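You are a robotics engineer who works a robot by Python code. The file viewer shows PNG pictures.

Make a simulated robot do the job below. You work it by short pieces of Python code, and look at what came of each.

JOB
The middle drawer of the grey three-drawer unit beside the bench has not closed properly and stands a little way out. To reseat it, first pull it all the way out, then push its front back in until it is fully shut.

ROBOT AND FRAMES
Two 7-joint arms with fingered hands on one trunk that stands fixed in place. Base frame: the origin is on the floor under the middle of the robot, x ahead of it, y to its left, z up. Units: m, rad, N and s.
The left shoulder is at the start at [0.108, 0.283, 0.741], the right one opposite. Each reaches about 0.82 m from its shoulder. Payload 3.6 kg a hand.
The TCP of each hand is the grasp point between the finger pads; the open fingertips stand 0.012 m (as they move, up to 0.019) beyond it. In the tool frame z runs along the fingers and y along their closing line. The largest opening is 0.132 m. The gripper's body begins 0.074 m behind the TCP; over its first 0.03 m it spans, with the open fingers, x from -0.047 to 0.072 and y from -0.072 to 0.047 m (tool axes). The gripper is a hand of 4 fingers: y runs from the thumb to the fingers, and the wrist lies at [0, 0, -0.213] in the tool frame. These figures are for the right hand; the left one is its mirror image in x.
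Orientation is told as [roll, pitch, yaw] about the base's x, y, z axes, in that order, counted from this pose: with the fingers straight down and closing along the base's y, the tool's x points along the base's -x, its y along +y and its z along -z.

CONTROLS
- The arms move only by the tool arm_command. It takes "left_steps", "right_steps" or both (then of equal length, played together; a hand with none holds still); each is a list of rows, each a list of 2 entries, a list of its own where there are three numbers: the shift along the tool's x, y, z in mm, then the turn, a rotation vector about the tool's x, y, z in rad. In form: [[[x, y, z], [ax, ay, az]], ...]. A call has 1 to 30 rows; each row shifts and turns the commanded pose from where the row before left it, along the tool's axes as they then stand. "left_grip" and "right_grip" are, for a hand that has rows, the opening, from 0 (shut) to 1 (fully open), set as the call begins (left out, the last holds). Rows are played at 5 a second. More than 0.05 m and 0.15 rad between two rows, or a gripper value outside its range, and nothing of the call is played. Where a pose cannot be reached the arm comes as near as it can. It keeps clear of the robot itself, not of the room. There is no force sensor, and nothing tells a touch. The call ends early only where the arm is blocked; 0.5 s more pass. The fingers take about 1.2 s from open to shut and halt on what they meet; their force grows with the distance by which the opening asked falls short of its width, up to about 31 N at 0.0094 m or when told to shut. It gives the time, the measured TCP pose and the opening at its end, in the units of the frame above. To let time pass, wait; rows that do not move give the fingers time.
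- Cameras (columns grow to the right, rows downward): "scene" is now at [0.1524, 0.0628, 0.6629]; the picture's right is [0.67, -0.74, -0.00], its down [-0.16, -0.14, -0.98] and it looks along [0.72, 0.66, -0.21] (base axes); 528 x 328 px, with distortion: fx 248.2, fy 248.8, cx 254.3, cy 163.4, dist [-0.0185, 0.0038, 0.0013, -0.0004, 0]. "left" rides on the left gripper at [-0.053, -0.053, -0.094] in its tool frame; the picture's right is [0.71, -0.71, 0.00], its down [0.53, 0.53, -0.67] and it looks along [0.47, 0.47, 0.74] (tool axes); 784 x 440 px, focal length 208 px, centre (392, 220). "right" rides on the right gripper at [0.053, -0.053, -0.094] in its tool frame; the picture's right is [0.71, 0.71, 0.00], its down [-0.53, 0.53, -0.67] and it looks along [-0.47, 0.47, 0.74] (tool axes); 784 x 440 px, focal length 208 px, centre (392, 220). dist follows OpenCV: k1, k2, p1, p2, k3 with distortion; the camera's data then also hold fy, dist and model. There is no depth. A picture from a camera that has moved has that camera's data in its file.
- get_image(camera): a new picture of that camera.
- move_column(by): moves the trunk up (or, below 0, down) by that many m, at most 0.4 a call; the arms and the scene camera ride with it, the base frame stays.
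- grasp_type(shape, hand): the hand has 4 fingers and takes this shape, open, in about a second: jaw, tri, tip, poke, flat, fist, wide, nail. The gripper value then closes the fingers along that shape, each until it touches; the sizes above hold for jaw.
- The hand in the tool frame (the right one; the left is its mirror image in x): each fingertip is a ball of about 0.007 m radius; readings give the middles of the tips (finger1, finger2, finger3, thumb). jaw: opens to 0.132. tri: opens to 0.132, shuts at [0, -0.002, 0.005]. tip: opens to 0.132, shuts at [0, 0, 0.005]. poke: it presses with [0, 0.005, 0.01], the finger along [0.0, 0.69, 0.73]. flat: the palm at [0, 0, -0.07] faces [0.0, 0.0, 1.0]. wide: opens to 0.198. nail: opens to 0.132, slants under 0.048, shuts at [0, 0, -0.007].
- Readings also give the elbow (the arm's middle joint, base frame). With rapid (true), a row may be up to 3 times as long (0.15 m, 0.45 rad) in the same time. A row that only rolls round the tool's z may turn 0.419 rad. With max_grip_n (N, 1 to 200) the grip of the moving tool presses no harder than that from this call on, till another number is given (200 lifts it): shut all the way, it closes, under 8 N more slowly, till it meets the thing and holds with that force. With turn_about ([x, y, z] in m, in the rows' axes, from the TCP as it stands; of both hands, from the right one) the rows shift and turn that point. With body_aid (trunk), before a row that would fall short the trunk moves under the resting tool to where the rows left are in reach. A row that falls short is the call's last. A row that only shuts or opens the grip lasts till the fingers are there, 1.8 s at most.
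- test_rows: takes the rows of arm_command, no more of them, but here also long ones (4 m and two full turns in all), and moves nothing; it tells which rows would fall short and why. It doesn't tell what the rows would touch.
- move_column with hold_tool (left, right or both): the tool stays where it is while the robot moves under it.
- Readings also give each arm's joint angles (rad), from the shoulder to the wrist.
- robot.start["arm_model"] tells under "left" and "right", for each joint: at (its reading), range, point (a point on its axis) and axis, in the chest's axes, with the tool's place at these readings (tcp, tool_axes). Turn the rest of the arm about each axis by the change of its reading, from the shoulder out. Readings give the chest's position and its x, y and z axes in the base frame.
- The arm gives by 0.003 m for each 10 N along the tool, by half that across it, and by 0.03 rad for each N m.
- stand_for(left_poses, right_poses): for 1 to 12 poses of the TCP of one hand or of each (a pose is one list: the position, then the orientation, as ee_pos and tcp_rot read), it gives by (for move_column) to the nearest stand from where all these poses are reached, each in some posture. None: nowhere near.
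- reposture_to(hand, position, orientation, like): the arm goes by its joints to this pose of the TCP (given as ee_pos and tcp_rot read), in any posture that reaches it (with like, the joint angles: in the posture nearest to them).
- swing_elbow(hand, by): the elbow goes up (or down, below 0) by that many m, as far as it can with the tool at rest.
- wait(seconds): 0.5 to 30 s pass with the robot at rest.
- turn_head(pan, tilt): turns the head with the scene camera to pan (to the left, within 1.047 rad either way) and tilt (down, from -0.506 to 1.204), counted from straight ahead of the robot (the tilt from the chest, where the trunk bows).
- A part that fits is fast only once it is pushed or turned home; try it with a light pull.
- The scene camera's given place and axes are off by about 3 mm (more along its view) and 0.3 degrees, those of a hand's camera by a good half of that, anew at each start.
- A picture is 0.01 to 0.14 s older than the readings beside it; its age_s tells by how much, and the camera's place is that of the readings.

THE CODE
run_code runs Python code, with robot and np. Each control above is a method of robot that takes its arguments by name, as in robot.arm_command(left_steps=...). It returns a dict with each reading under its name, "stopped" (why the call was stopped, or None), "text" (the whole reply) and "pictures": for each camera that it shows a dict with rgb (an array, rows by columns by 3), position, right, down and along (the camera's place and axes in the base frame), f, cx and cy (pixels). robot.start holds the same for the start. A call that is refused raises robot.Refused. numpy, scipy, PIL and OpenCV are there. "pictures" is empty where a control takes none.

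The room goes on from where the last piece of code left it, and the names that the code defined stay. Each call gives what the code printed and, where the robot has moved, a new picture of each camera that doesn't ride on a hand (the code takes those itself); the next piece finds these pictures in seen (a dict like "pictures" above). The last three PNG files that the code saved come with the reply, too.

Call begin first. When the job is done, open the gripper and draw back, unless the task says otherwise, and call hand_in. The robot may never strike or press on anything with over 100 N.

Request:
begin()

```text
The code runs in /workdir/runs/start0.
t: 0.0
left_ee_pos: [0.334, 0.4616, 0.6248]
left_tcp_rot: [0.001, 0.003, 0.0]
left_grip_width: 0.1317
left_shape: jaw
left_fingertips: [[-0.0732, 0.0007, 0.0057], [-0.0007, 0.0726, 0.005], [0.0733, -0.0002, 0.0052], [0.0002, -0.0738, 0.0049]]
left_joint angles: [-0.023, 1.414, 0.937, 2.283, -1.363, 2.011, -0.923]
left_elbow: [0.1103, 0.5946, 0.7103]
right_ee_pos: [0.4189, 0.0088, 0.625]
right_tcp_rot: [-0.001, 0.002, 0.001]
right_grip_width: 0.1319
right_shape: jaw
right_fingertips: [[0.073, -0.0004, 0.0052], [0.0002, 0.0718, 0.0052], [-0.072, 0.0, 0.0045], [-0.0007, -0.0723, 0.0051]]
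right_joint angles: [1.958, 0.487, -1.005, 1.855, 1.63, -1.852, 0.222]
right_elbow: [0.4475, -0.2687, 0.757]
trunk travel left (down, up): [-0.025, 0.651]
chest position: [0.0906, -0.0007, 0.7474]
chest axes: [[0.9018, 0.0, -0.4321], [0.0, 1.0, -0.0001], [0.4321, 0.0001, 0.9018]]
head pan, tilt: [0.738, 0.213]
at 0 s; pictures: scene
```

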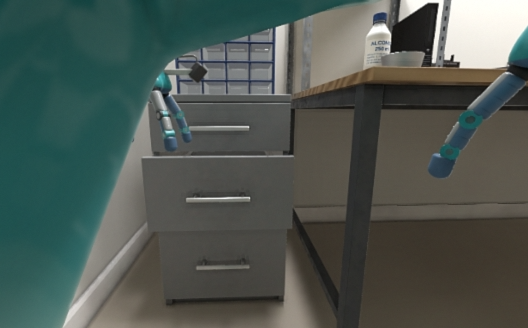

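```python
from PIL import Image
import json
print(robot.start.keys())
print(robot.start['arm_model'])
def save(p,name,scale=1):
    im=Image.fromarray(np.asarray(p['rgb']).astype(np.uint8))
    if scale!=1: im=im.resize((int(im.width*scale),int(im.height*scale)),Image.LANCZOS)
    im.save(name)
def meta(p): return {k:v for k,v in p.items() if k!='rgb'}
P={}
for c in ['scene','left','right']:
    r=robot.get_image(camera=c)
    P[c]=r['pictures'][c]
    print(c,meta(P[c]))
    save(P[c],c+'.png',2.5 if c=='scene' else 1.5)
```

```text
dict_keys(['stopped', 'text', 't', 'left_ee_pos', 'left_tcp_rot', 'left_grip_width', 'left_shape', 'left_fingertips', 'left_joint angles', 'left_elbow', 'right_ee_pos', 'right_tcp_rot', 'right_grip_width', 'right_shape', 'right_fingertips', 'right_joint angles', 'right_elbow', 'trunk travel left (down, up)', 'chest position', 'chest axes', 'head pan, tilt', 'pictures', 'arm_model'])
{'left': {'at': [-0.02217, 1.41337, 0.93724, 2.28237, -1.3631, 2.01097, -0.92258], 'range': [[-1.15192, 2.96706], [-0.40143, 2.56563], [-2.56563, 2.56563], [0.03491, 2.51327], [-2.86234, 2.86234], [-2.00713, 2.00713], [-3.00197, 3.00197]], 'point': [[0.0186, 0.2145, 0.0011], [0.0181, 0.2826, 0.0011], [0.0172, 0.375, -0.0135], [0.0328, 0.5945, -0.0249], [0.0871, 0.5684, 0.0507], [0.1784, 0.4614, 0.187], [0.2021, 0.4614, 0.1374]], 'axis': [[0.0004, -0.9553, -0.2956], [0.9998, 0.0066, -0.0201], [0.0097, -0.9876, 0.1565], [0.7946, -0.0874, -0.6008], [-0.4661, 0.5463, -0.6959], [0.5445, 0.7971, 0.261], [-0.4322, 0.0, 0.9018]], 'slides': [False, False, False, False, False, False, False], 'tcp': [0.2704, 0.4615, -0.005], 'tool_axes': [[-0.9018, 0.0001, -0.4322], [0.0001, 1.0, 0.0001], [0.4322, 0.0, -0.9018]]}, 'right': {'at': [1.95826, 0.48642, -1.00479, 1.85459, 1.63049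, -1.85249, 0.22113], 'range': [[-1.15192, 2.96706], [-0.40143, 2.56563], [-2.56563, 2.56563], [0.03491, 2.51327], [-2.86234, 2.86234], [-2.00713, 2.00713], [-3.00197, 3.00197]], 'point': [[0.0186, -0.2146, 0.0011], [0.0372, -0.2745, 0.0276], [0.1223, -0.2808, 0.066], [0.3192, -0.2676, 0.164], [0.3155, -0.1753, 0.1925], [0.2547, 0.0082, 0.2237], [0.2785, 0.0082, 0.1741]], 'axis': [[-0.0003, -0.9554, 0.2955], [0.3789, -0.2735, -0.8841], [0.9093, -0.0674, 0.4106], [-0.412, -0.2837, 0.8659], [-0.3104, 0.9371, 0.1594], [0.8797, 0.2197, 0.4217], [0.4323, 0.0, -0.9017]], 'slides': [False, False, False, False, False, False, False], 'tcp': [0.3468, 0.0082, 0.0318], 'tool_axes': [[-0.9017, -0.0003, -0.4323], [-0.0003, 1.0, -0.0002], [0.4323, 0.0, -0.9017]]}}
scene {'position': array([0.1524, 0.0628, 0.6629]), 'right': array([ 6.729e-01, -7.397e-01, -7.000e-04]), 'down': array([-0.1571, -0.142 , -0.9773]), 'along': array([ 0.7228,  0.6578, -0.2118]), 'f': 248.2, 'cx': 254.3, 'cy': 163.4, 'fy': 248.8, 'dist': array([-0.0185,  0.0038,  0.0013, -0.0004,  0.    ]), 'model': 'radial', 'age_s': 0.026}
left {'position': array([0.3877, 0.407 , 0.7198]), 'right': array([-7.075e-01, -7.067e-01, -3.000e-04]), 'down': array([-0.5249,  0.5254,  0.6697]), 'along': array([-0.4732,  0.4739, -0.7426]), 'f': 207.9, 'cx': 392.0, 'cy': 220.0, 'age_s': 0.018}
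right {'position': array([ 0.3652, -0.0426,  0.7166]), 'right': array([-7.064e-01,  7.078e-01,  3.000e-04]), 'down': array([0.5272, 0.5258, 0.6675]), 'along': array([ 0.4723,  0.4718, -0.7445]), 'f': 207.9, 'cx': 392.0, 'cy': 220.0, 'age_s': 0.033}
at 0 s; pictures: scene.png, left.png, right.png
```

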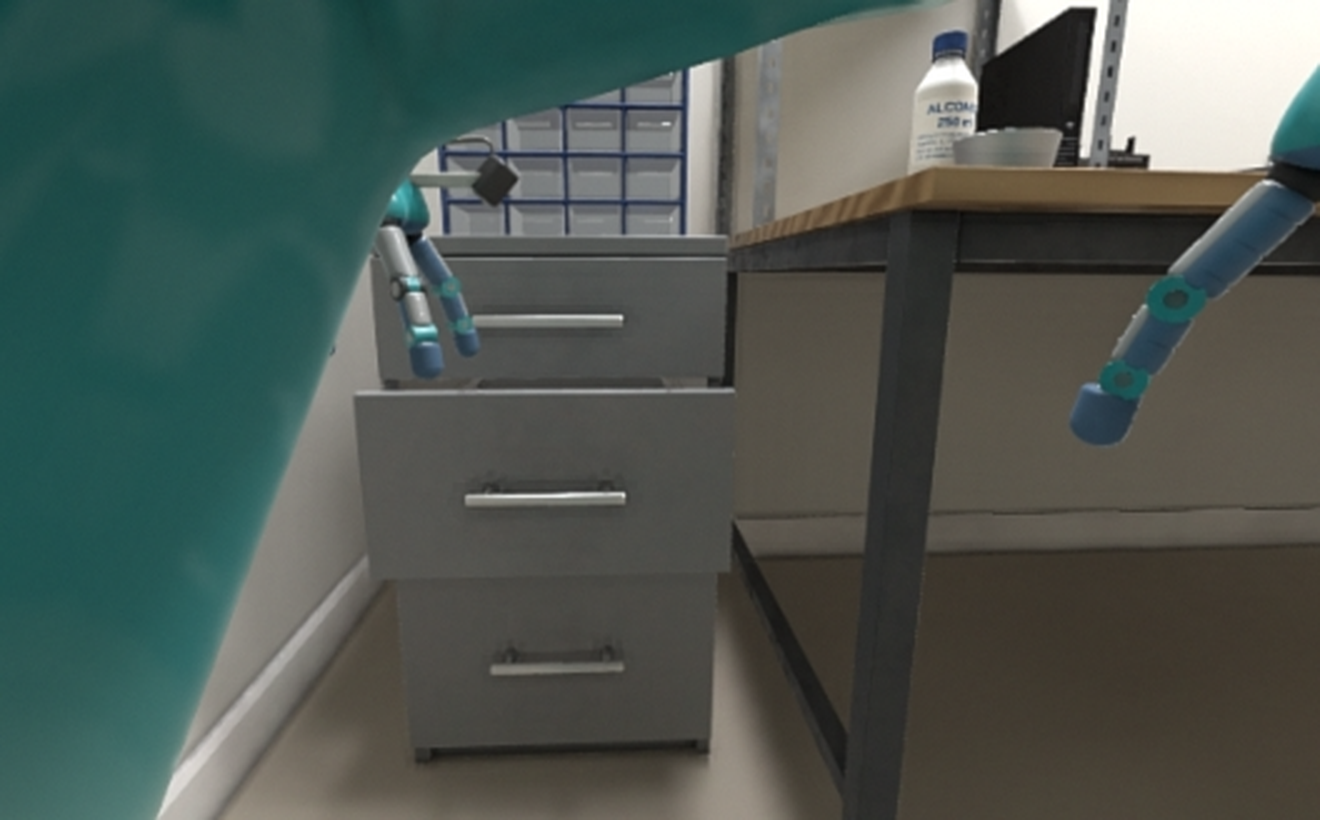

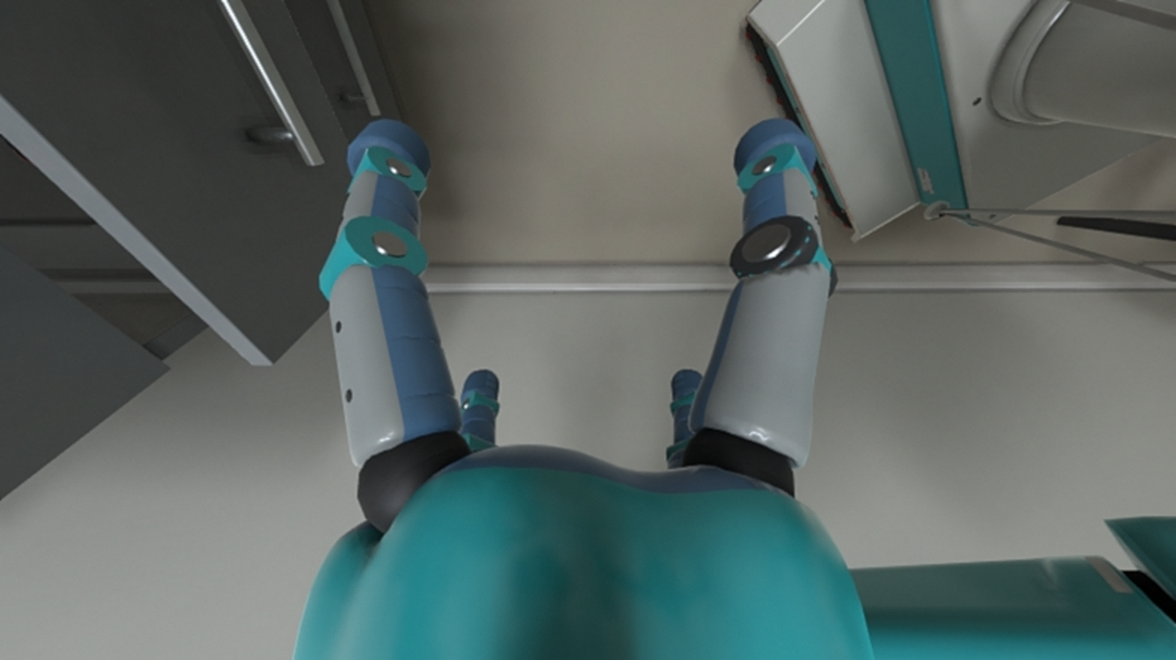

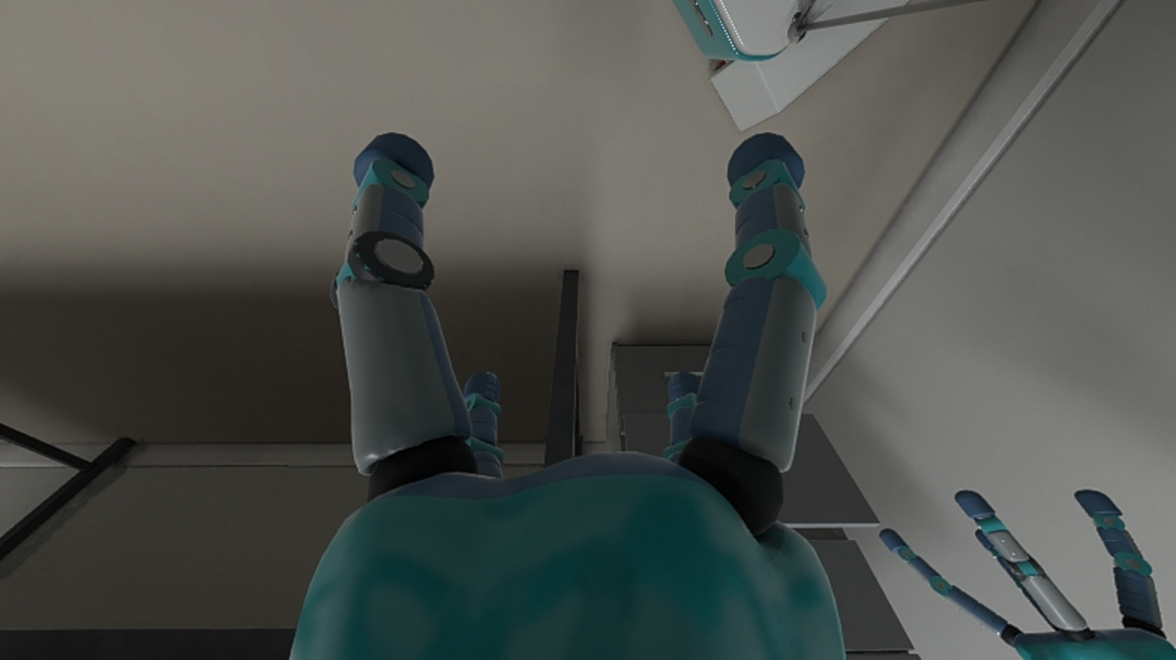

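```python
import cv2
from scipy.spatial.transform import Rotation as Rot
def ray(p,u,v):
    fx=p['f']; fy=p.get('fy',fx)
    if 'dist' in p and p['dist'] is not None:
        K=np.array([[fx,0,p['cx']],[0,fy,p['cy']],[0,0,1.]])
        x,y=cv2.undistortPoints(np.array([[[u,v]]],float),K,np.array(p['dist'],float))[0,0]
    else:
        x=(u-p['cx'])/fx; y=(v-p['cy'])/fy
    d=x*np.array(p['right'])+y*np.array(p['down'])+np.array(p['along'])
    return np.array(p['position'],float), d/np.linalg.norm(d)
def proj(p,X):
    d=np.array(X,float)-p['position']
    c=np.array([d@p['right'],d@p['down'],d@p['along']])
    fx=p['f']; fy=p.get('fy',fx)
    K=np.array([[fx,0,p['cx']],[0,fy,p['cy']],[0,0,1.]])
    dist=np.array(p['dist'],float) if 'dist' in p else np.zeros(5)
    return cv2.projectPoints(c[None],np.zeros(3),np.zeros(3),K,dist)[0][0,0]
def tri(*rays):
    A=np.zeros((3,3));b=np.zeros(3)
    for o,d in rays:
        M=np.eye(3)-np.outer(d,d);A+=M;b+=M@o
    X=np.linalg.solve(A,b)
    return X,[float(np.linalg.norm(np.cross(X-o,d))) for o,d in rays]
def onplane(r,p0,n):
    o,d=r; return o+d*((np.array(p0)-o)@n)/(d@n)
S=lambda u,v: ray(P['scene'],u/2.5-.3,v/2.5-.3)
L=lambda u,v: ray(P['left'],u/1.5-.17,v/1.5-.17)
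Rr=lambda u,v: ray(P['right'],u/1.5-.17,v/1.5-.17)
np.set_printoptions(precision=4,suppress=True)
print('handle left end',tri(S(465,499),L(315,163)))
print('front top-left',tri(S(356,393),L(272,364),Rr(879,524)))
print('low handle left end',tri(S(490,669),L(376,114)))
print('top drawer bottom-left',tri(S(380,379),L(170,369)))
for nm,uv in dict(footL=(415,761),footR=(709,752)).items():
    print(nm,onplane(S(*uv),[0,0,0],np.array([0,0,1.])))
print(onplane(Rr(613,343),[0,0,0],np.array([0,0,1.])))
for uv in [(440,290),(1100,288),(440,265),(1100,262)]:
    print('wall base',onplane(L(*uv),[0,0,0],np.array([0,0,1.])))
for uv in [(215,815),(385,590)]:
    print('wall base S',onplane(S(*uv),[0,0,0],np.array([0,0,1.])))
print('table leg', onplane(Rr(571,270),[0,0,0],np.array([0,0,1.])))
print('base', [onplane(L(*uv),[0,0,0.1],np.array([0,0,1.])) for uv in [(748,18),(855,240)]])
```

```text
handle left end (array([0.4992, 0.6249, 0.4265]), [0.0031413573194136253, 0.003141357319413694])
front top-left (array([0.4405, 0.7461, 0.5372]), [0.0016833996761356788, 0.001862328642357471, 0.0015748376196537135])
low handle left end (array([0.5553, 0.6808, 0.1651]), [0.004289330312221337, 0.004289330312221267])
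top drawer bottom-left (array([0.5025, 0.8188, 0.5364]), [0.0013658041721711619, 0.001365804172171269])
footL [0.4913 0.7911 0.    ]
footR [0.7824 0.4967 0.    ]
[0.8026 0.5064 0.    ]
wall base [0.3277 1.0514 0.    ]
wall base [-0.9616 -0.2465  0.    ]
wall base [0.3657 0.9778 0.    ]
wall base [-0.8415 -0.2409  0.    ]
wall base S [0.2743 0.8941 0.    ]
wall base S [0.6915 1.2883 0.    ]
table leg [0.7012 0.229  0.    ]
base [array([0.2517, 0.2254, 0.1   ]), array([-0.2253,  0.22  ,  0.1   ])]
at 0 s; pictures: none, as the robot has not moved
```

```python
A_=np.array([1,-1,0])/np.sqrt(2); B_=np.array([1,1,0])/np.sqrt(2); Z_=np.array([0,0,1.])
def W(a,b,z): return a*A_+b*B_+z*Z_
def abz(X): X=np.array(X); return np.array([X@A_,X@B_,X[2]])
R0=np.diag([-1.,1,-1])
def rpy2R(r): return Rot.from_euler('xyz',r).as_matrix()@R0
def R2rpy(R): return Rot.from_matrix(R@R0.T).as_euler('xyz')
AM=robot.start['arm_model']
def fk(q,st,hand='left'):
    m=AM[hand]; T=np.eye(4); pts=[]
    for i in range(7):
        p=np.array(m['point'][i]); ax=np.array(m['axis'][i]); ax/=np.linalg.norm(ax)
        pts.append(T[:3,:3]@p+T[:3,3])
        Ri=Rot.from_rotvec(ax*(q[i]-m['at'][i])).as_matrix()
        Ti=np.eye(4);Ti[:3,:3]=Ri;Ti[:3,3]=p-Ri@p
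        T=T@Ti
    tcp=T[:3,:3]@np.array(m['tcp'])+T[:3,3]
    Rt=T[:3,:3]@np.array(m['tool_axes']).T
    C=np.array(st['chest axes']).T; c=np.array(st['chest position'])
    return c+C@tcp, C@Rt, [c+C@p for p in pts]
st=robot.start
p,R,pts=fk(st['left_joint angles'],st)
print(p,R,[abz(x) for x in pts],sep='\n')
def Rtool(tilt,roll):
    # z toward the drawer, tilted down; roll=0: y (thumb->fingers) up
    z=np.cos(tilt)*B_-np.sin(tilt)*Z_
    y=np.sin(tilt)*B_+np.cos(tilt)*Z_
    x=np.cross(y,z)
    return np.stack([x,y,z],1)@Rot.from_rotvec([0,0,roll]).as_matrix()
for tilt in [0,20,35,50]:
  for roll in [0,90,180,270]:
    Rr_=Rtool(np.radians(tilt),np.radians(roll))
    poses=[list(W(0,b,0.427))+list(R2rpy(Rr_)) for b in [0.80,0.65,0.5]]
    r=robot.stand_for(left_poses=poses)
    print(tilt,roll,r['text'][:200])
```

```text
[0.3321 0.4607 0.6259]
[[-1.      0.0012 -0.001 ]
 [ 0.0012  1.      0.0008]
 [ 0.001   0.0008 -1.    ]]
[array([-0.0749,  0.2274,  0.7403]), array([-0.1234,  0.2753,  0.7406]), array([-0.1938,  0.3356,  0.7278]), array([-0.3425,  0.4973,  0.7109]), array([-0.2663,  0.5365,  0.7555]), array([-0.0906,  0.5606,  0.8388]), array([-0.0907,  0.5605,  0.7838])]
0 0 by: 0.0
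solution.py:74: UserWarning: Gimbal lock detected. Setting third angle to zero since it is not possible to uniquely determine all angles.
0 90 by: 0.0
0 180 by: 0.0
0 270 by: 0.0
20 0 by: 0.0
20 90 by: 0.0
20 180 by: 0.0
20 270 by: 0.0
35 0 by: 0.1
35 90 by: 0.1
35 180 by: 0.1
35 270 by: 0.1
50 0 by: 0.1
50 90 by: 0.1
50 180 by: 0.1
50 270 by: 0.1
at 0 s; pictures: scene
```

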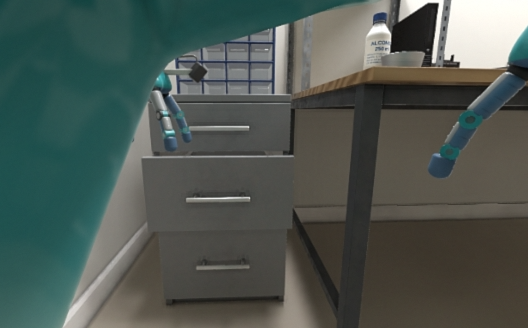

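```python
ims=[]
for pan,tilt in [(1.04,-0.45),(1.04,0.9),(0.0,0.3),(0.738,0.4)]:
    r=robot.turn_head(pan=pan,tilt=tilt)
    pp=r['pictures'].get('scene') or robot.get_image(camera='scene')['pictures']['scene']
    ims.append(pp)
print(r['text'])
big=np.vstack([np.hstack([ims[0]['rgb'],ims[1]['rgb']]),np.hstack([ims[2]['rgb'],ims[3]['rgb']])])
Image.fromarray(big.astype(np.uint8)).resize((1584,984)).save('look.png')
```

```text
t: 5.5
left_ee_pos: [0.3339, 0.4617, 0.625]
left_tcp_rot: [0.001, 0.003, 0.0]
left_grip_width: 0.1317
left_shape: jaw
left_fingertips: [[-0.0732, 0.0007, 0.0057], [-0.0007, 0.0726, 0.005], [0.0733, -0.0002, 0.0052], [0.0002, -0.0738, 0.0049]]
left_joint angles: [-0.023, 1.414, 0.937, 2.281, -1.361, 2.012, -0.923]
left_elbow: [0.1103, 0.5946, 0.7103]
right_ee_pos: [0.4188, 0.009, 0.6253]
right_tcp_rot: [-0.001, 0.002, 0.001]
right_grip_width: 0.1319
right_shape: jaw
right_fingertips: [[0.073, -0.0004, 0.0052], [0.0002, 0.0718, 0.0052], [-0.072, 0.0, 0.0045], [-0.0007, -0.0723, 0.0051]]
right_joint angles: [1.958, 0.485, -1.004, 1.854, 1.632, -1.854, 0.222]
right_elbow: [0.4512, -0.266, 0.7566]
trunk travel left (down, up): [-0.025, 0.651]
chest position: [0.0906, -0.0007, 0.7474]
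chest axes: [[0.9018, 0.0, -0.4321], [0.0, 1.0, -0.0001], [0.4321, 0.0001, 0.9018]]
head pan, tilt: [0.74, 0.4]
at 6 s; pictures: scene, look.png
```

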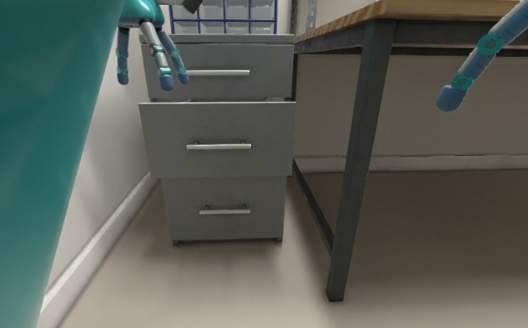

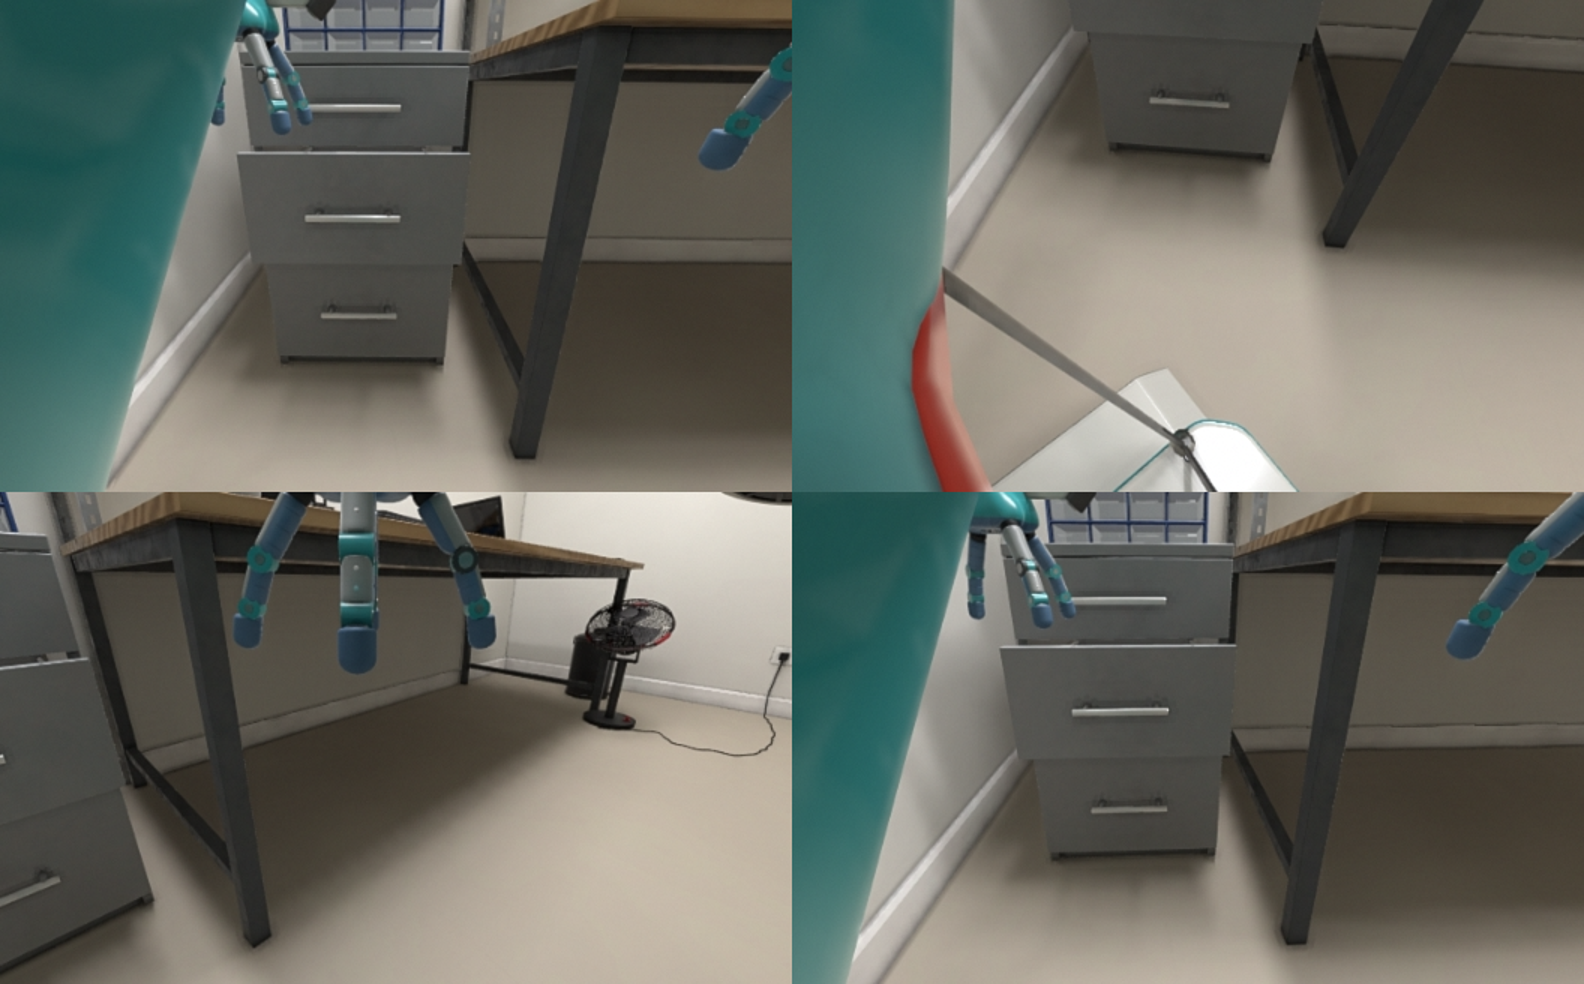

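```python
for pp in ims: print(pp['position'],pp['along'],np.arctan2(pp['along'][1],pp['along'][0]))
st=r
from scipy.optimize import least_squares
rng=np.array(AM['left']['range'])
def ik(p,R,q0,st,w=1e-3,elb=None):
    def f(q):
        pp,RR,pts=fk(q,st)
        e=[*(pp-p),*(0.3*Rot.from_matrix(RR@R.T).as_rotvec()),*(w*(q-q0))]
        if elb is not None: e.append(0.3*(pts[3]@A_-elb))
        return np.array(e)
    s=least_squares(f,np.clip(q0,rng[:,0]+1e-3,rng[:,1]-1e-3),bounds=(rng[:,0],rng[:,1]))
    pp,RR,pts=fk(s.x,st)
    return s.x,np.linalg.norm(pp-p),np.linalg.norm(Rot.from_matrix(RR@R.T).as_rotvec()),pts
def rows_to(p0,R0_,p1,R1,dl=0.03,da=0.1,n=None):
    rv=Rot.from_matrix(R0_.T@R1).as_rotvec()
    if n is None: n=max(1,int(np.ceil(max(np.linalg.norm(p1-p0)/dl,np.linalg.norm(rv)/da))))
    rows=[];Rc=R0_.copy()
    for i in range(n):
        rows.append([list(map(float,Rc.T@(p1-p0)/n*1000)),list(map(float,rv/n))])
        Rc=Rc@Rot.from_rotvec(rv/n).as_matrix()
    return rows
pc=np.array(st['left_ee_pos']);Rc=rpy2R(st['left_tcp_rot'])
print(abz(pc),Rc)
for tilt in [25,40]:
  for roll in [-90,-45,0,45,90,180]:
    Rt=Rtool(np.radians(tilt),np.radians(roll))
    rows=rows_to(pc,Rc,W(0,0.70,0.5),Rt,n=6)+rows_to(W(0,0.70,0.5),Rt,W(0,0.8,0.427),Rt,n=1)+rows_to(W(0,0.8,0.427),Rt,W(0,0.45,0.427),Rt,n=7)
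    t=robot.test_rows(left_steps=rows)
    print(tilt,roll,np.linalg.norm(Rot.from_matrix(Rc.T@Rt).as_rotvec()),t['text'])
```

```text
[0.1481 0.0664 0.6453] [ 0.6421  0.6596 -0.3908] 0.7988413114328091
[0.1303 0.0593 0.6025] [ 0.385   0.4877 -0.7835] 0.9025401497718569
[0.1761 0.0002 0.6454] [ 0.9209  0.0014 -0.3897] 0.001520250756279073
[0.1519 0.0625 0.6455] [ 0.6802  0.621  -0.3894] 0.7399330511399083
[-0.0904  0.5626  0.625 ] [[-1.     0.    -0.003]
 [ 0.     1.     0.001]
 [ 0.003  0.001 -1.   ]]
25 -90 1.3568914814645232 left hand would fall short: row 9, 10, 11, 12, 13, 14 (row 9: joint 1, 2, 5 at its end (1 is at the shoulder); short by 0.013 m and 0.017 rad; another posture of the arm reaches the last pose; with body_aid the robot looks for a place from which the rows are in reach)
left fingertips at the last pose, as now bent (base frame): [[0.343, 0.343, 0.492], [0.27, 0.373, 0.426], [0.3, 0.299, 0.36], [0.373, 0.27, 0.426]]
25 -45 1.1358813631273381 left hand would fall short: row 9, 10, 11, 12, 13, 14 (row 9: joint 1, 2, 5 at its end (1 is at the shoulder); short by 0.013 m and 0.017 rad; another posture of the arm reaches the last pose; with body_aid the robot looks for a place from which the rows are in reach)
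left fingertips at the last pose, as now bent (base frame): [[0.373, 0.3, 0.473], [0.3, 0.373, 0.473], [0.27, 0.342, 0.379], [0.343, 0.269, 0.379]]
25 0 1.355035512482695 left hand would fall short: row 9, 10, 11, 12, 13, 14 (row 9: joint 1, 2, 5 at its end (1 is at the shoulder); short by 0.013 m and 0.017 rad; another posture of the arm reaches the last pose; with body_aid the robot looks for a place from which the rows are in reach)
left fingertips at the last pose, as now bent (base frame): [[0.373, 0.269, 0.426], [0.343, 0.343, 0.492], [0.27, 0.373, 0.426], [0.3, 0.299, 0.36]]
25 45 1.862986837430252 left hand would fall short: row 9, 10, 11, 12, 13, 14 (row 9: joint 1, 2, 5 at its end (1 is at the shoulder); short by 0.013 m and 0.017 rad; another posture of the arm reaches the last pose; with body_aid the robot looks for a place from which the rows are in reach)
left fingertips at the last pose, as now bent (base frame): [[0.343, 0.269, 0.38], [0.373, 0.3, 0.473], [0.3, 0.373, 0.473], [0.27, 0.342, 0.379]]
25 90 2.48314479029208 left hand would fall short: row 9, 10, 11, 12, 13, 14 (row 9: joint 1, 2, 5 at its end (1 is at the shoulder); short by 0.013 m and 0.017 rad; another posture of the arm reaches the last pose; with body_aid the robot looks for a place from which the rows are in reach)
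left fingertips at the last pose, as now bent (base frame): [[0.3, 0.299, 0.36], [0.373, 0.269, 0.426], [0.343, 0.343, 0.492], [0.27, 0.373, 0.426]]
25 180 2.486113940073906 left hand would fall short: row 5, 6, 7, 8, 9, 10, 11, 12, 13, 14 (row 5: joint 4, 5 at its end (1 is at the shoulder); short by 0.015 m and 0.175 rad; another posture of the arm reaches the last pose; with body_aid the robot looks for a place from which the rows are in reach)
left fingertips at the last pose, as now bent (base frame): [[0.27, 0.373, 0.426], [0.3, 0.299, 0.36], [0.373, 0.269, 0.426], [0.343, 0.343, 0.492]]
40 -90 1.158720416140104 left hand would fall short: row 12, 13, 14 (row 12: joint 1, 2 at its end (1 is at the shoulder); short by 0.027 m and 0.0 rad; the last pose is in reach with the trunk moved by 0.05 m; with body_aid the robot looks for a place from which the rows are in reach)
left fingertips at the last pose, as now bent (base frame): [[0.354, 0.354, 0.481], [0.269, 0.372, 0.425], [0.288, 0.287, 0.369], [0.373, 0.269, 0.425]]
40 -45 0.8740831219514964 left hand would fall short: row 12, 13, 14 (row 12: joint 1, 2 at its end (1 is at the shoulder); short by 0.031 m and 0.0 rad; the last pose is in reach with the trunk moved by 0.05 m; with body_aid the robot looks for a place from which the rows are in reach)
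left fingertips at the last pose, as now bent (base frame): [[0.381, 0.308, 0.465], [0.308, 0.381, 0.464], [0.261, 0.334, 0.385], [0.334, 0.261, 0.386]]
40 0 1.1570464021894142 left hand would fall short: row 12, 13, 14 (row 12: joint 1, 2 at its end (1 is at the shoulder); short by 0.03 m and 0.0 rad; the last pose is in reach with the trunk moved by 0.05 m; with body_aid the robot looks for a place from which the rows are in reach)
left fingertips at the last pose, as now bent (base frame): [[0.373, 0.269, 0.425], [0.354, 0.354, 0.481], [0.269, 0.372, 0.425], [0.288, 0.287, 0.369]]
40 45 1.7498162578312828 left hand would fall short: row 12, 13, 14 (row 12: joint 1, 2 at its end (1 is at the shoulder); short by 0.03 m and 0.0 rad; the last pose is in reach with the trunk moved by 0.05 m; with body_aid the robot looks for a place from which the rows are in reach)
left fingertips at the last pose, as now bent (base frame): [[0.334, 0.261, 0.385], [0.381, 0.308, 0.465], [0.308, 0.381, 0.464], [0.261, 0.334, 0.385]]
40 90 2.432282376334539 left hand would fall short: row 12, 13, 14 (row 12: joint 1, 2 at its end (1 is at the shoulder); short by 0.027 m and 0.0 rad; the last pose is in reach with the trunk moved by 0.05 m; with body_aid the robot looks for a place from which the rows are in reach)
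left fingertips at the last pose, as now bent (base frame): [[0.288, 0.288, 0.369], [0.372, 0.269, 0.425], [0.354, 0.354, 0.481], [0.269, 0.372, 0.425]]
40 180 2.4346398271978105 left hand would fall short: row 12, 13, 14 (row 12: joint 1, 2 at its end (1 is at the shoulder); short by 0.027 m and 0.0 rad; the last pose is in reach with the trunk moved by 0.05 m; with body_aid the robot looks for a place from which the rows are in reach)
left fingertips at the last pose, as now bent (base frame): [[0.269, 0.372, 0.425], [0.288, 0.287, 0.369], [0.372, 0.269, 0.425], [0.354, 0.354, 0.481]]
at 6 s; pictures: scene
```

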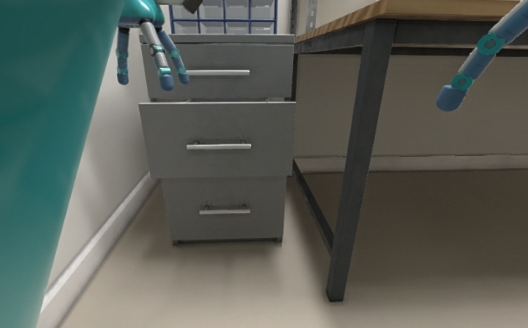

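```python
import time
# fast FK
m=AM['left']; PT=np.array(m['point']); AX=np.array(m['axis']); AX/=np.linalg.norm(AX,axis=1)[:,None]; AT=np.array(m['at'])
KK=[np.array([[0,-a[2],a[1]],[a[2],0,-a[0]],[-a[1],a[0],0]]) for a in AX]; KK2=[k@k for k in KK]
TCP0=np.array(m['tcp']); TA0=np.array(m['tool_axes']).T
def fkJ(q,c,C):
    R=C.copy(); t=c.copy(); pts=[];axs=[]
    for i in range(7):
        pts.append(R@PT[i]+t); axs.append(R@AX[i])
        d=q[i]-AT[i]; Ri=np.eye(3)+np.sin(d)*KK[i]+(1-np.cos(d))*KK2[i]
        t=t+R@(PT[i]-Ri@PT[i]); R=R@Ri
    p=R@TCP0+t; pts=np.array(pts);axs=np.array(axs)
    J=np.vstack([np.cross(axs,p-pts).T,axs.T])
    return p,R@TA0,pts,J
def ik2(p,R,q,c,C,it=60):
    q=np.array(q,float)
    for k in range(it):
        pp,RR,pts,J=fkJ(q,c,C)
        e=np.r_[p-pp,Rot.from_matrix(R@RR.T).as_rotvec()]
        if np.linalg.norm(e)<1e-3: return q,pts
        Wt=np.diag([1,1,1,.3,.3,.3]);Jw=Wt@J
        dq=Jw.T@np.linalg.solve(Jw@Jw.T+1e-4*np.eye(6),Wt@e)
        dq*=min(1,0.5/np.abs(dq).max())
        q=np.clip(q+dq,rng[:,0],rng[:,1])
    return None,None
c0=np.array(st['chest position']);C0=np.array(st['chest axes']).T
rs=np.random.RandomState(0)
def sols(p,R,c,C,n=60):
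    out=[]
    for k in range(n):
        q,pts=ik2(p,R,rs.uniform(rng[:,0],rng[:,1]),c,C,40)
        if q is not None: out.append((q,pts))
    return out
t0=time.time()
for tilt in [25,45]:
  for b in [0.8,0.65,0.5]:
    o=sols(W(0,b,0.427),Rtool(np.radians(tilt),0),c0,C0,50)
    o=[x for x in o if abs(x[0][2])<1.9]
    o.sort(key=lambda x:x[1][3][2])
    print('tilt',tilt,'b',b,len(o))
    for q,pts in o[::max(1,len(o)//7)]: print('   ',np.round(q,2),np.round(abz(pts[3]),3))
print(time.time()-t0)
```

```text
tilt 25 b 0.8 23
    [ 0.58  0.09  0.61  1.85 -0.4  -0.89  0.39] [-0.089  0.345  0.432]
    [ 0.51  0.2   0.49  1.84 -0.4  -0.95  0.55] [-0.124  0.359  0.435]
    [ 0.45  0.34  0.37  1.84 -0.39 -1.01  0.73] [-0.161  0.378  0.444]
    [ 0.81 -0.15  0.98  1.86 -0.32 -0.76 -0.07] [0.004 0.325 0.45 ]
    [ 0.85 -0.17  1.03  1.86  2.84  0.75  3.  ] [0.016 0.325 0.455]
    [ 1.01 -0.24  1.25  1.86 -0.22 -0.7  -0.4 ] [0.058 0.326 0.478]
    [ 1.29 -0.28  1.61  1.87 -0.05 -0.67 -0.83] [0.113 0.341 0.524]
    [ 1.04  1.48 -1.28  1.86  0.02 -1.3   2.19] [-0.22   0.577  0.703]
tilt 25 b 0.65 18
    [ 0.15  0.04  0.18  2.26 -0.65 -1.07  0.74] [-0.176  0.243  0.433]
    [ 0.13  0.26  0.05  2.26  2.5   1.21 -2.2 ] [-0.222  0.287  0.443]
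    [ 0.33 -0.4   0.53  2.27  2.62  0.79 -2.92] [-0.055  0.181  0.448]
    [ 0.33 -0.4   0.53  2.27 -0.52 -0.79  0.22] [-0.055  0.181  0.448]
    [ 0.33 -0.4   0.53  2.27 -0.52 -0.79  0.22] [-0.055  0.181  0.448]
    [ 0.14  0.54 -0.11  2.26  2.55  1.39 -1.94] [-0.267  0.353  0.472]
    [ 0.18  0.75 -0.24  2.26 -0.53 -1.51  1.39] [-0.284  0.403  0.503]
    [ 0.21  0.87 -0.33  2.26 -0.48 -1.57  1.52] [-0.289  0.434  0.525]
    [ 0.57  1.28 -0.88  2.28 -0.24 -1.76  2.01] [-0.258  0.536  0.622]
tilt 25 b 0.5 19
    [-0.08  0.35 -0.5   2.45  2.07  1.51 -1.89] [-0.281  0.249  0.471]
    [ 0.    0.49 -0.59  2.46 -1.02 -1.66  1.34] [-0.287  0.299  0.474]
    [-0.23 -0.03 -0.33  2.44 -1.13 -1.11  1.05] [-0.232  0.138  0.481]
    [ 0.27  0.79 -0.87  2.47  2.28  2.01 -1.55] [-0.268  0.414  0.498]
    [ 0.27  0.79 -0.87  2.47 -0.86 -2.01  1.59] [-0.268  0.414  0.498]
    [ 0.27  0.79 -0.87  2.47 -0.86 -2.01  1.59] [-0.268  0.414  0.498]
    [ 0.27  0.79 -0.87  2.47 -0.86 -2.01  1.59] [-0.268  0.414  0.498]
    [-0.34 -0.4  -0.2   2.44  2.04  0.75 -2.32] [-0.155  0.062  0.513]
    [-0.34 -0.4  -0.2   2.44 -1.1  -0.75  0.82] [-0.155  0.062  0.513]
    [-0.34 -0.4  -0.2   2.44 -1.1  -0.75  0.82] [-0.155  0.062  0.513]
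tilt 45 b 0.8 20
    [ 0.74  0.18  0.7   1.82 -0.23 -1.36  0.21] [-0.065  0.398  0.45 ]
    [ 0.6   0.4   0.47  1.82 -0.09 -1.41  0.5 ] [-0.136  0.423  0.459]
    [ 0.98 -0.03  1.04  1.83  2.76  1.25  3.  ] [0.026 0.381 0.473]
    [ 0.98 -0.03  1.04  1.83  2.76  1.25  3.  ] [0.026 0.381 0.473]
    [ 1.3  -0.14  1.45  1.84 -0.48 -1.1  -0.48] [0.102 0.383 0.528]
    [ 0.48  1.14 -0.16  1.81 -2.8   1.3  -1.82] [-0.259  0.521  0.596]
    [ 0.59  1.37 -0.45  1.81  0.44 -1.2   1.56] [-0.259  0.549  0.658]
    [ 1.24  1.6  -1.37  1.84 -2.63  1.03 -1.2 ] [-0.222  0.579  0.749]
    [ 1.37  1.6  -1.53  1.84  0.51 -1.    1.99] [-0.216  0.581  0.758]
    [ 1.64  1.59 -1.88  1.84  0.51 -0.96  2.09] [-0.199  0.586  0.779]
tilt 45 b 0.65 15
    [ 0.41 -0.07  0.45  2.31 -0.36 -1.48  0.32] [-0.099  0.273  0.426]
    [ 0.5  -0.22  0.58  2.32  2.74  1.41 -3.  ] [-0.05   0.253  0.433]
    [ 0.27  0.39  0.16  2.3  -0.18 -1.62  0.81] [-0.214  0.352  0.449]
    [ 0.25  0.84 -0.07  2.3   0.03 -1.66  1.29] [-0.278  0.44   0.522]
    [ 0.68  1.49 -0.82  2.33 -2.83  1.53 -1.11] [-0.26   0.556  0.691]
    [ 1.54  1.58 -1.86  2.34  0.34 -1.41  2.37] [-0.202  0.586  0.766]
    [-1.15  2.34  0.81  2.21  0.44 -1.28  2.53] [-0.165  0.573  0.804]
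    [-0.87  2.53  0.43  2.22  0.48 -1.17  2.77] [-0.106  0.567  0.838]
tilt 45 b 0.5 0
8.065845251083374
at 6 s; pictures: none, as the robot has not moved
```

```python
q0=np.array(st['left_joint angles'])
Rg=Rtool(np.radians(15),np.radians(-45))
def show(q,c=c0,C=C0):
    p,R,pts,J=fkJ(q,c,C)
    cam=p+R@np.array([-0.053,-0.053,-0.094])
    print(np.round(q,2),'tcp',np.round(abz(p),3),'z',np.round(abz(R[:,2]),2),'elb',np.round(abz(pts[3]),3),'wr',np.round(abz(pts[5]),3))
q=np.array([0.3,0.2,0.3,2.0,-0.5,-0.9,0.0])
for b in [0.8,0.75,0.7,0.65,0.6,0.55,0.5,0.45,0.4,0.35]:
    q2,pts=ik2(W(0,b,0.427),Rg,q,c0,C0)
    if q2 is None: print(b,'none'); continue
    q=q2; show(q)
qt,_=ik2(W(0,0.66,0.47),Rg,[0.3,0.2,0.3,2.0,-0.5,-0.9,0.0],c0,C0)
print('path')
for s in np.linspace(0,1,11): show(q0+(qt-q0)*s)
```

```text
[ 0.7  -0.14  0.87  1.8  -0.4  -0.51  0.9 ] tcp [-0.     0.8    0.427] z [ 0.    0.97 -0.26] elb [-0.024  0.309  0.439] wr [0.    0.594 0.482]
[ 0.61 -0.28  0.83  1.96 -0.41 -0.51  0.88] tcp [0.    0.75  0.427] z [ 0.    0.97 -0.26] elb [-0.022  0.259  0.44 ] wr [0.    0.544 0.482]
[ 0.48 -0.4   0.75  2.09 -0.46 -0.48  0.91] tcp [-0.     0.7    0.427] z [-0.    0.97 -0.26] elb [-0.027  0.208  0.447] wr [-0.     0.494  0.482]
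[ 0.24 -0.4   0.47  2.19 -0.72 -0.52  1.24] tcp [-0.     0.65   0.427] z [ 0.    0.97 -0.26] elb [-0.072  0.166  0.45 ] wr [-0.     0.444  0.482]
[ 0.02 -0.4   0.23  2.26 -0.97 -0.55  1.51] tcp [-0.     0.6    0.427] z [ 0.    0.97 -0.26] elb [-0.108  0.126  0.465] wr [-0.     0.394  0.482]
[-0.19 -0.4   0.01  2.31 -1.22 -0.57  1.76] tcp [-0.     0.55   0.427] z [ 0.    0.97 -0.26] elb [-0.137  0.09   0.489] wr [-0.     0.344  0.482]
[-0.38 -0.4  -0.2   2.32 -1.5  -0.59  2.02] tcp [-0.     0.5    0.427] z [ 0.    0.97 -0.26] elb [-0.16   0.056  0.519] wr [-0.     0.294  0.482]
[-0.57 -0.4  -0.38  2.31 -1.79 -0.62  2.28] tcp [-0.     0.45   0.427] z [ 0.    0.97 -0.26] elb [-0.176  0.026  0.556] wr [-0.     0.244  0.482]
[-0.69 -0.33 -0.56  2.27 -1.99 -0.76  2.47] tcp [-0.     0.4    0.427] z [ 0.    0.97 -0.26] elb [-0.204  0.014  0.582] wr [-0.     0.194  0.482]
[-0.77 -0.26 -0.71  2.21 -2.13 -0.92  2.6 ] tcp [-0.     0.35   0.427] z [ 0.    0.97 -0.26] elb [-0.226  0.009  0.602] wr [-0.     0.144  0.482]
path
[-0.02  1.41  0.94  2.28 -1.36  2.01 -0.92] tcp [-0.091  0.561  0.626] z [-0. -0. -1.] elb [-0.343  0.497  0.711] wr [-0.091  0.561  0.839]
[ 0.01  1.23  0.89  2.28 -1.28  1.75 -0.73] tcp [-0.036  0.542  0.609] z [ 0.38 -0.14 -0.91] elb [-0.348  0.477  0.658] wr [-0.117  0.573  0.804]
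[ 0.05  1.05  0.85  2.28 -1.21  1.48 -0.53] tcp [0.015 0.532 0.622] z [ 0.71 -0.22 -0.67] elb [-0.344  0.452  0.606] wr [-0.137  0.578  0.764]
[ 0.08  0.87  0.81  2.29 -1.13  1.21 -0.33] tcp [0.051 0.536 0.655] z [ 0.93 -0.2  -0.31] elb [-0.33   0.424  0.557] wr [-0.147  0.578  0.721]
[ 0.12  0.69  0.77  2.29 -1.05  0.95 -0.14] tcp [0.063 0.557 0.695] z [ 0.99 -0.07  0.08] elb [-0.306  0.393  0.514] wr [-0.149  0.572  0.679]
[ 0.15  0.51  0.73  2.29 -0.97  0.68  0.06] tcp [0.051 0.591 0.724] z [0.9  0.14 0.4 ] elb [-0.275  0.359  0.479] wr [-0.142  0.561  0.638]
[ 0.18  0.32  0.68  2.29 -0.9   0.42  0.26] tcp [0.022 0.633 0.727] z [0.69 0.41 0.59] elb [-0.236  0.324  0.452] wr [-0.126  0.546  0.6  ]
[ 0.22  0.14  0.64  2.29 -0.82  0.15  0.45] tcp [-0.011  0.671  0.697] z [0.43 0.68 0.6 ] elb [-0.193  0.287  0.434] wr [-0.102  0.527  0.569]
[ 0.25 -0.04  0.6   2.29 -0.74 -0.12  0.65] tcp [-0.033  0.693  0.636] z [0.18 0.89 0.42] elb [-0.147  0.251  0.428] wr [-0.072  0.505  0.545]
[ 0.29 -0.22  0.56  2.29 -0.66 -0.38  0.85] tcp [-0.031  0.692  0.554] z [0.03 0.99 0.11] elb [-0.101  0.215  0.432] wr [-0.037  0.48   0.53 ]
[ 0.32 -0.4   0.52  2.3  -0.59 -0.65  1.04] tcp [-0.    0.66  0.47] z [-0.    0.97 -0.26] elb [-0.055  0.181  0.448] wr [-0.     0.454  0.525]
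at 6 s; pictures: none, as the robot has not moved
```

```python
qt,_=ik2(W(0,0.66,0.47),Rg,[0.15,0.15,0.12,2.28,-0.6,-1.0,1.5],c0,C0)
for s in np.linspace(0,1,7): show(q0+(qt-q0)*s)
def brief(r):
    global st
    st=r
    p=np.array(r['left_ee_pos']);R=rpy2R(r['left_tcp_rot'])
    print('t',r['t'],'stop',r['stopped'],'tcp',np.round(abz(p),4),'zax',np.round(abz(R[:,2]),3),'w',r['left_grip_width'],'elb',np.round(abz(r['left_elbow']),3),'q',r['left_joint angles'],'chest',r['chest position'])
def goq(q):
    p,R,pts,J=fkJ(q,np.array(st['chest position']),np.array(st['chest axes']).T)
    r=robot.reposture_to(hand='left',position=list(map(float,p)),orientation=list(map(float,R2rpy(R))),like=list(map(float,q)))
    brief(r); return r
for s in [0.2,0.45]:
    r=goq(q0+(qt-q0)*s)
print(r['text'])
```

```text
[-0.02  1.41  0.94  2.28 -1.36  2.01 -0.92] tcp [-0.091  0.561  0.626] z [-0. -0. -1.] elb [-0.343  0.497  0.711] wr [-0.091  0.561  0.839]
[ 0.01  1.19  0.81  2.28 -1.26  1.51 -0.5 ] tcp [0.006 0.537 0.603] z [ 0.57 -0.19 -0.8 ] elb [-0.349  0.47   0.644] wr [-0.114  0.577  0.774]
[ 0.04  0.96  0.68  2.28 -1.17  1.01 -0.08] tcp [0.077 0.543 0.64 ] z [ 0.94 -0.16 -0.31] elb [-0.34   0.434  0.58 ] wr [-0.123  0.578  0.705]
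[ 0.07  0.73  0.55  2.28 -1.07  0.51  0.34] tcp [0.092 0.591 0.684] z [0.97 0.13 0.21] elb [-0.317  0.392  0.524] wr [-0.114  0.563  0.64 ]
[ 0.1   0.51  0.42  2.28 -0.98  0.01  0.76] tcp [0.058 0.658 0.677] z [0.69 0.58 0.44] elb [-0.281  0.346  0.479] wr [-0.089  0.535  0.584]
[ 0.12  0.28  0.29  2.28 -0.88 -0.48  1.18] tcp [0.013 0.694 0.595] z [0.29 0.93 0.24] elb [-0.234  0.296  0.448] wr [-0.049  0.498  0.544]
[ 0.15  0.06  0.17  2.28 -0.78 -0.98  1.6 ] tcp [-0.    0.66  0.47] z [ 0.    0.97 -0.26] elb [-0.18   0.247  0.433] wr [0.    0.454 0.525]
t 7.5 stop None tcp [0.0241 0.5355 0.6068] zax [ 0.66  -0.208 -0.722] w 0.1317 elb [-0.345  0.466  0.629] q [0.021, 1.136, 0.782, 2.285, -1.248, 1.428, -0.414] chest [0.0916, -0.0006, 0.7494]
t 9.6 stop None tcp [0.094  0.574  0.6769] zax [0.997 0.023 0.073] w 0.1317 elb [-0.379  0.443  0.667] q [-0.258, 1.215, 0.548, 2.276, -0.126, 0.337, -0.644] chest [0.0915, 0.0003, 0.7452]
t: 9.6
left_ee_pos: [0.4724, 0.3394, 0.6769]
left_tcp_rot: [-1.721, 1.062, 0.677]
left_grip_width: 0.1317
left_shape: jaw
left_fingertips: [[-0.0732, 0.0007, 0.0057], [-0.0007, 0.0726, 0.005], [0.0733, -0.0002, 0.0052], [0.0002, -0.0738, 0.0049]]
left_joint angles: [-0.258, 1.215, 0.548, 2.276, -0.126, 0.337, -0.644]
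left_elbow: [0.0452, 0.5818, 0.6667]
right_ee_pos: [0.4188, 0.0089, 0.6254]
right_tcp_rot: [-0.001, 0.002, 0.001]
right_grip_width: 0.1319
right_shape: jaw
right_fingertips: [[0.073, -0.0004, 0.0052], [0.0002, 0.0718, 0.0052], [-0.072, 0.0, 0.0045], [-0.0007, -0.0723, 0.0051]]
right_joint angles: [1.967, 0.487, -1.0, 1.854, 1.637, -1.859, 0.225]
right_elbow: [0.4521, -0.2668, 0.7558]
trunk travel left (down, up): [-0.025, 0.651]
chest position: [0.0915, 0.0003, 0.7452]
chest axes: [[0.8999, 0.0, -0.4361], [0.0, 1.0, 0.0], [0.4361, 0.0, 0.8999]]
head pan, tilt: [0.74, 0.4]
at 10 s; pictures: scene
```

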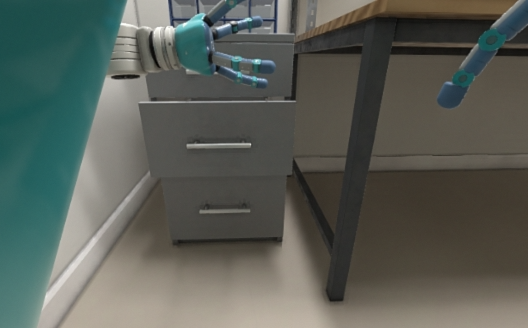

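```python
r=robot.swing_elbow(hand='left',by=-0.2); brief(r); print(r['text'][:400])
```

```text
t 11.7 stop None tcp [0.095  0.5759 0.6764] zax [0.997 0.023 0.073] w 0.1317 elb [-0.241  0.39   0.469] q [0.29, 0.51, 0.728, 2.304, -1.365, 1.04, 0.408] chest [0.0932, -0.0005, 0.7486]
t: 11.7
left_ee_pos: [0.4744, 0.34, 0.6764]
left_tcp_rot: [-1.721, 1.061, 0.677]
left_grip_width: 0.1317
left_shape: jaw
left_fingertips: [[-0.0732, 0.0007, 0.0057], [-0.0007, 0.0726, 0.005], [0.0733, -0.0002, 0.0052], [0.0002, -0.0738, 0.0049]]
left_joint angles: [0.29, 0.51, 0.728, 2.304, -1.365, 1.04, 0.408]
left_elbow: [0.1056, 0.4458, 0.4694]
right_ee_pos: [0.4189, 0.009, 0.6252]
right_tcp_ro
at 12 s; pictures: scene
```

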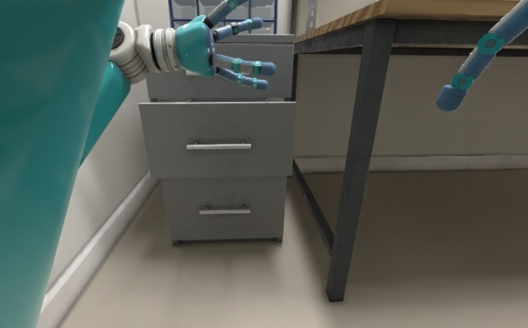

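```python
q1=np.array(st['left_joint angles'])
for s in np.linspace(0,1,7): show(q1+(qt-q1)*s)
r=goq(q1+(qt-q1)*0.7)
```

```text
[ 0.29  0.51  0.73  2.3  -1.36  1.04  0.41] tcp [0.094 0.572 0.679] z [1.   0.02 0.07] elb [-0.241  0.389  0.472] wr [-0.118  0.568  0.663]
[ 0.27  0.43  0.63  2.3  -1.27  0.7   0.61] tcp [0.096 0.591 0.709] z [0.92 0.16 0.36] elb [-0.233  0.366  0.46 ] wr [-0.1    0.558  0.632]
[ 0.24  0.36  0.54  2.3  -1.17  0.37  0.8 ] tcp [0.08  0.623 0.717] z [0.76 0.38 0.53] elb [-0.223  0.343  0.45 ] wr [-0.081  0.543  0.604]
[ 0.22  0.28  0.45  2.29 -1.07  0.03  1.  ] tcp [0.055 0.66  0.695] z [0.55 0.63 0.55] elb [-0.213  0.32   0.443] wr [-0.061  0.525  0.578]
[ 0.2   0.21  0.35  2.29 -0.98 -0.31  1.2 ] tcp [0.029 0.686 0.64 ] z [0.33 0.86 0.4 ] elb [-0.203  0.295  0.437] wr [-0.041  0.504  0.556]
[ 0.18  0.13  0.26  2.29 -0.88 -0.65  1.4 ] tcp [0.01 0.69 0.56] z [0.14 0.98 0.1 ] elb [-0.192  0.271  0.434] wr [-0.021  0.48   0.538]
[ 0.15  0.06  0.17  2.28 -0.78 -0.98  1.6 ] tcp [-0.    0.66  0.47] z [ 0.    0.97 -0.26] elb [-0.18   0.247  0.433] wr [0.    0.454 0.525]
t 15.7 stop None tcp [0.0258 0.6915 0.6276] zax [0.292 0.891 0.348] w 0.1317 elb [-0.29   0.536  0.691] q [0.428, 1.506, -0.672, 2.313, -0.944, -1.651, 2.157] chest [0.092, -0.001, 0.7462]
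at 16 s; pictures: scene
```

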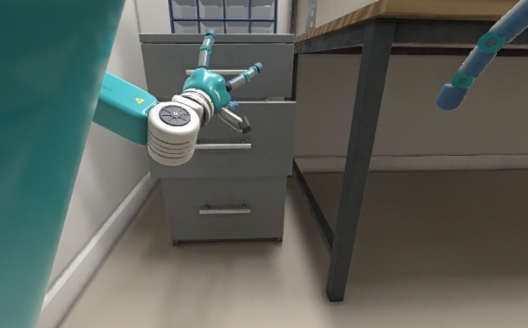

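```python
r=robot.swing_elbow(hand='left',by=-0.23); brief(r)
pc=np.array(st['left_ee_pos']);Rc=rpy2R(st['left_tcp_rot'])
rows=rows_to(pc,Rc,W(0,0.68,0.45),Rg,dl=0.03,da=0.1)
print(len(rows),robot.test_rows(left_steps=rows)['text'])
```

```text
t 17.8 stop None tcp [0.0261 0.6916 0.6263] zax [0.294 0.892 0.343] w 0.1317 elb [-0.256  0.333  0.458] q [0.14, 0.435, 0.199, 2.293, -1.093, -0.613, 1.499] chest [0.092, -0.001, 0.7467]
10 every row is in reach
left fingertips at the last pose, as now bent (base frame): [[0.531, 0.456, 0.5], [0.458, 0.529, 0.499], [0.44, 0.51, 0.399], [0.513, 0.437, 0.4]]
at 18 s; pictures: scene
```

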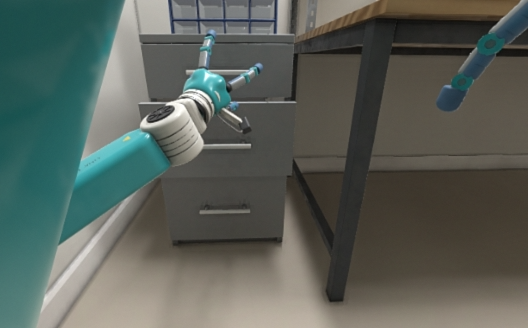

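```python
r=robot.arm_command(left_steps=rows[:5]); brief(r)
if abz(r['left_elbow'])[0]>-0.33:
    r=robot.arm_command(left_steps=rows[5:]); brief(r)
pc=W(0,0.68,0.45);Rc=Rg.copy()
def snap(cam,name=None,scale=1.5):
    p=robot.get_image(camera=cam)['pictures'][cam]
    save(p,name or cam+'.png',scale); return p
L1=snap('left',scale=2); S1=snap('scene',scale=2.5)
```

```text
t 19.4 stop None tcp [0.0148 0.6854 0.54  ] zax [0.108 0.992 0.067] w 0.1317 elb [-0.207  0.284  0.439] q [0.155, 0.208, 0.152, 2.26, -0.988, -0.78, 1.56] chest [0.0915, -0.001, 0.7485]
t 20.7 stop None tcp [0.0027 0.6811 0.4512] zax [-0.002  0.966 -0.257] w 0.1317 elb [-0.175  0.254  0.431] q [0.188, 0.061, 0.208, 2.189, -0.782, -0.922, 1.63] chest [0.0915, -0.001, 0.7484]
at 21 s; pictures: scene, left.png, scene.png
```

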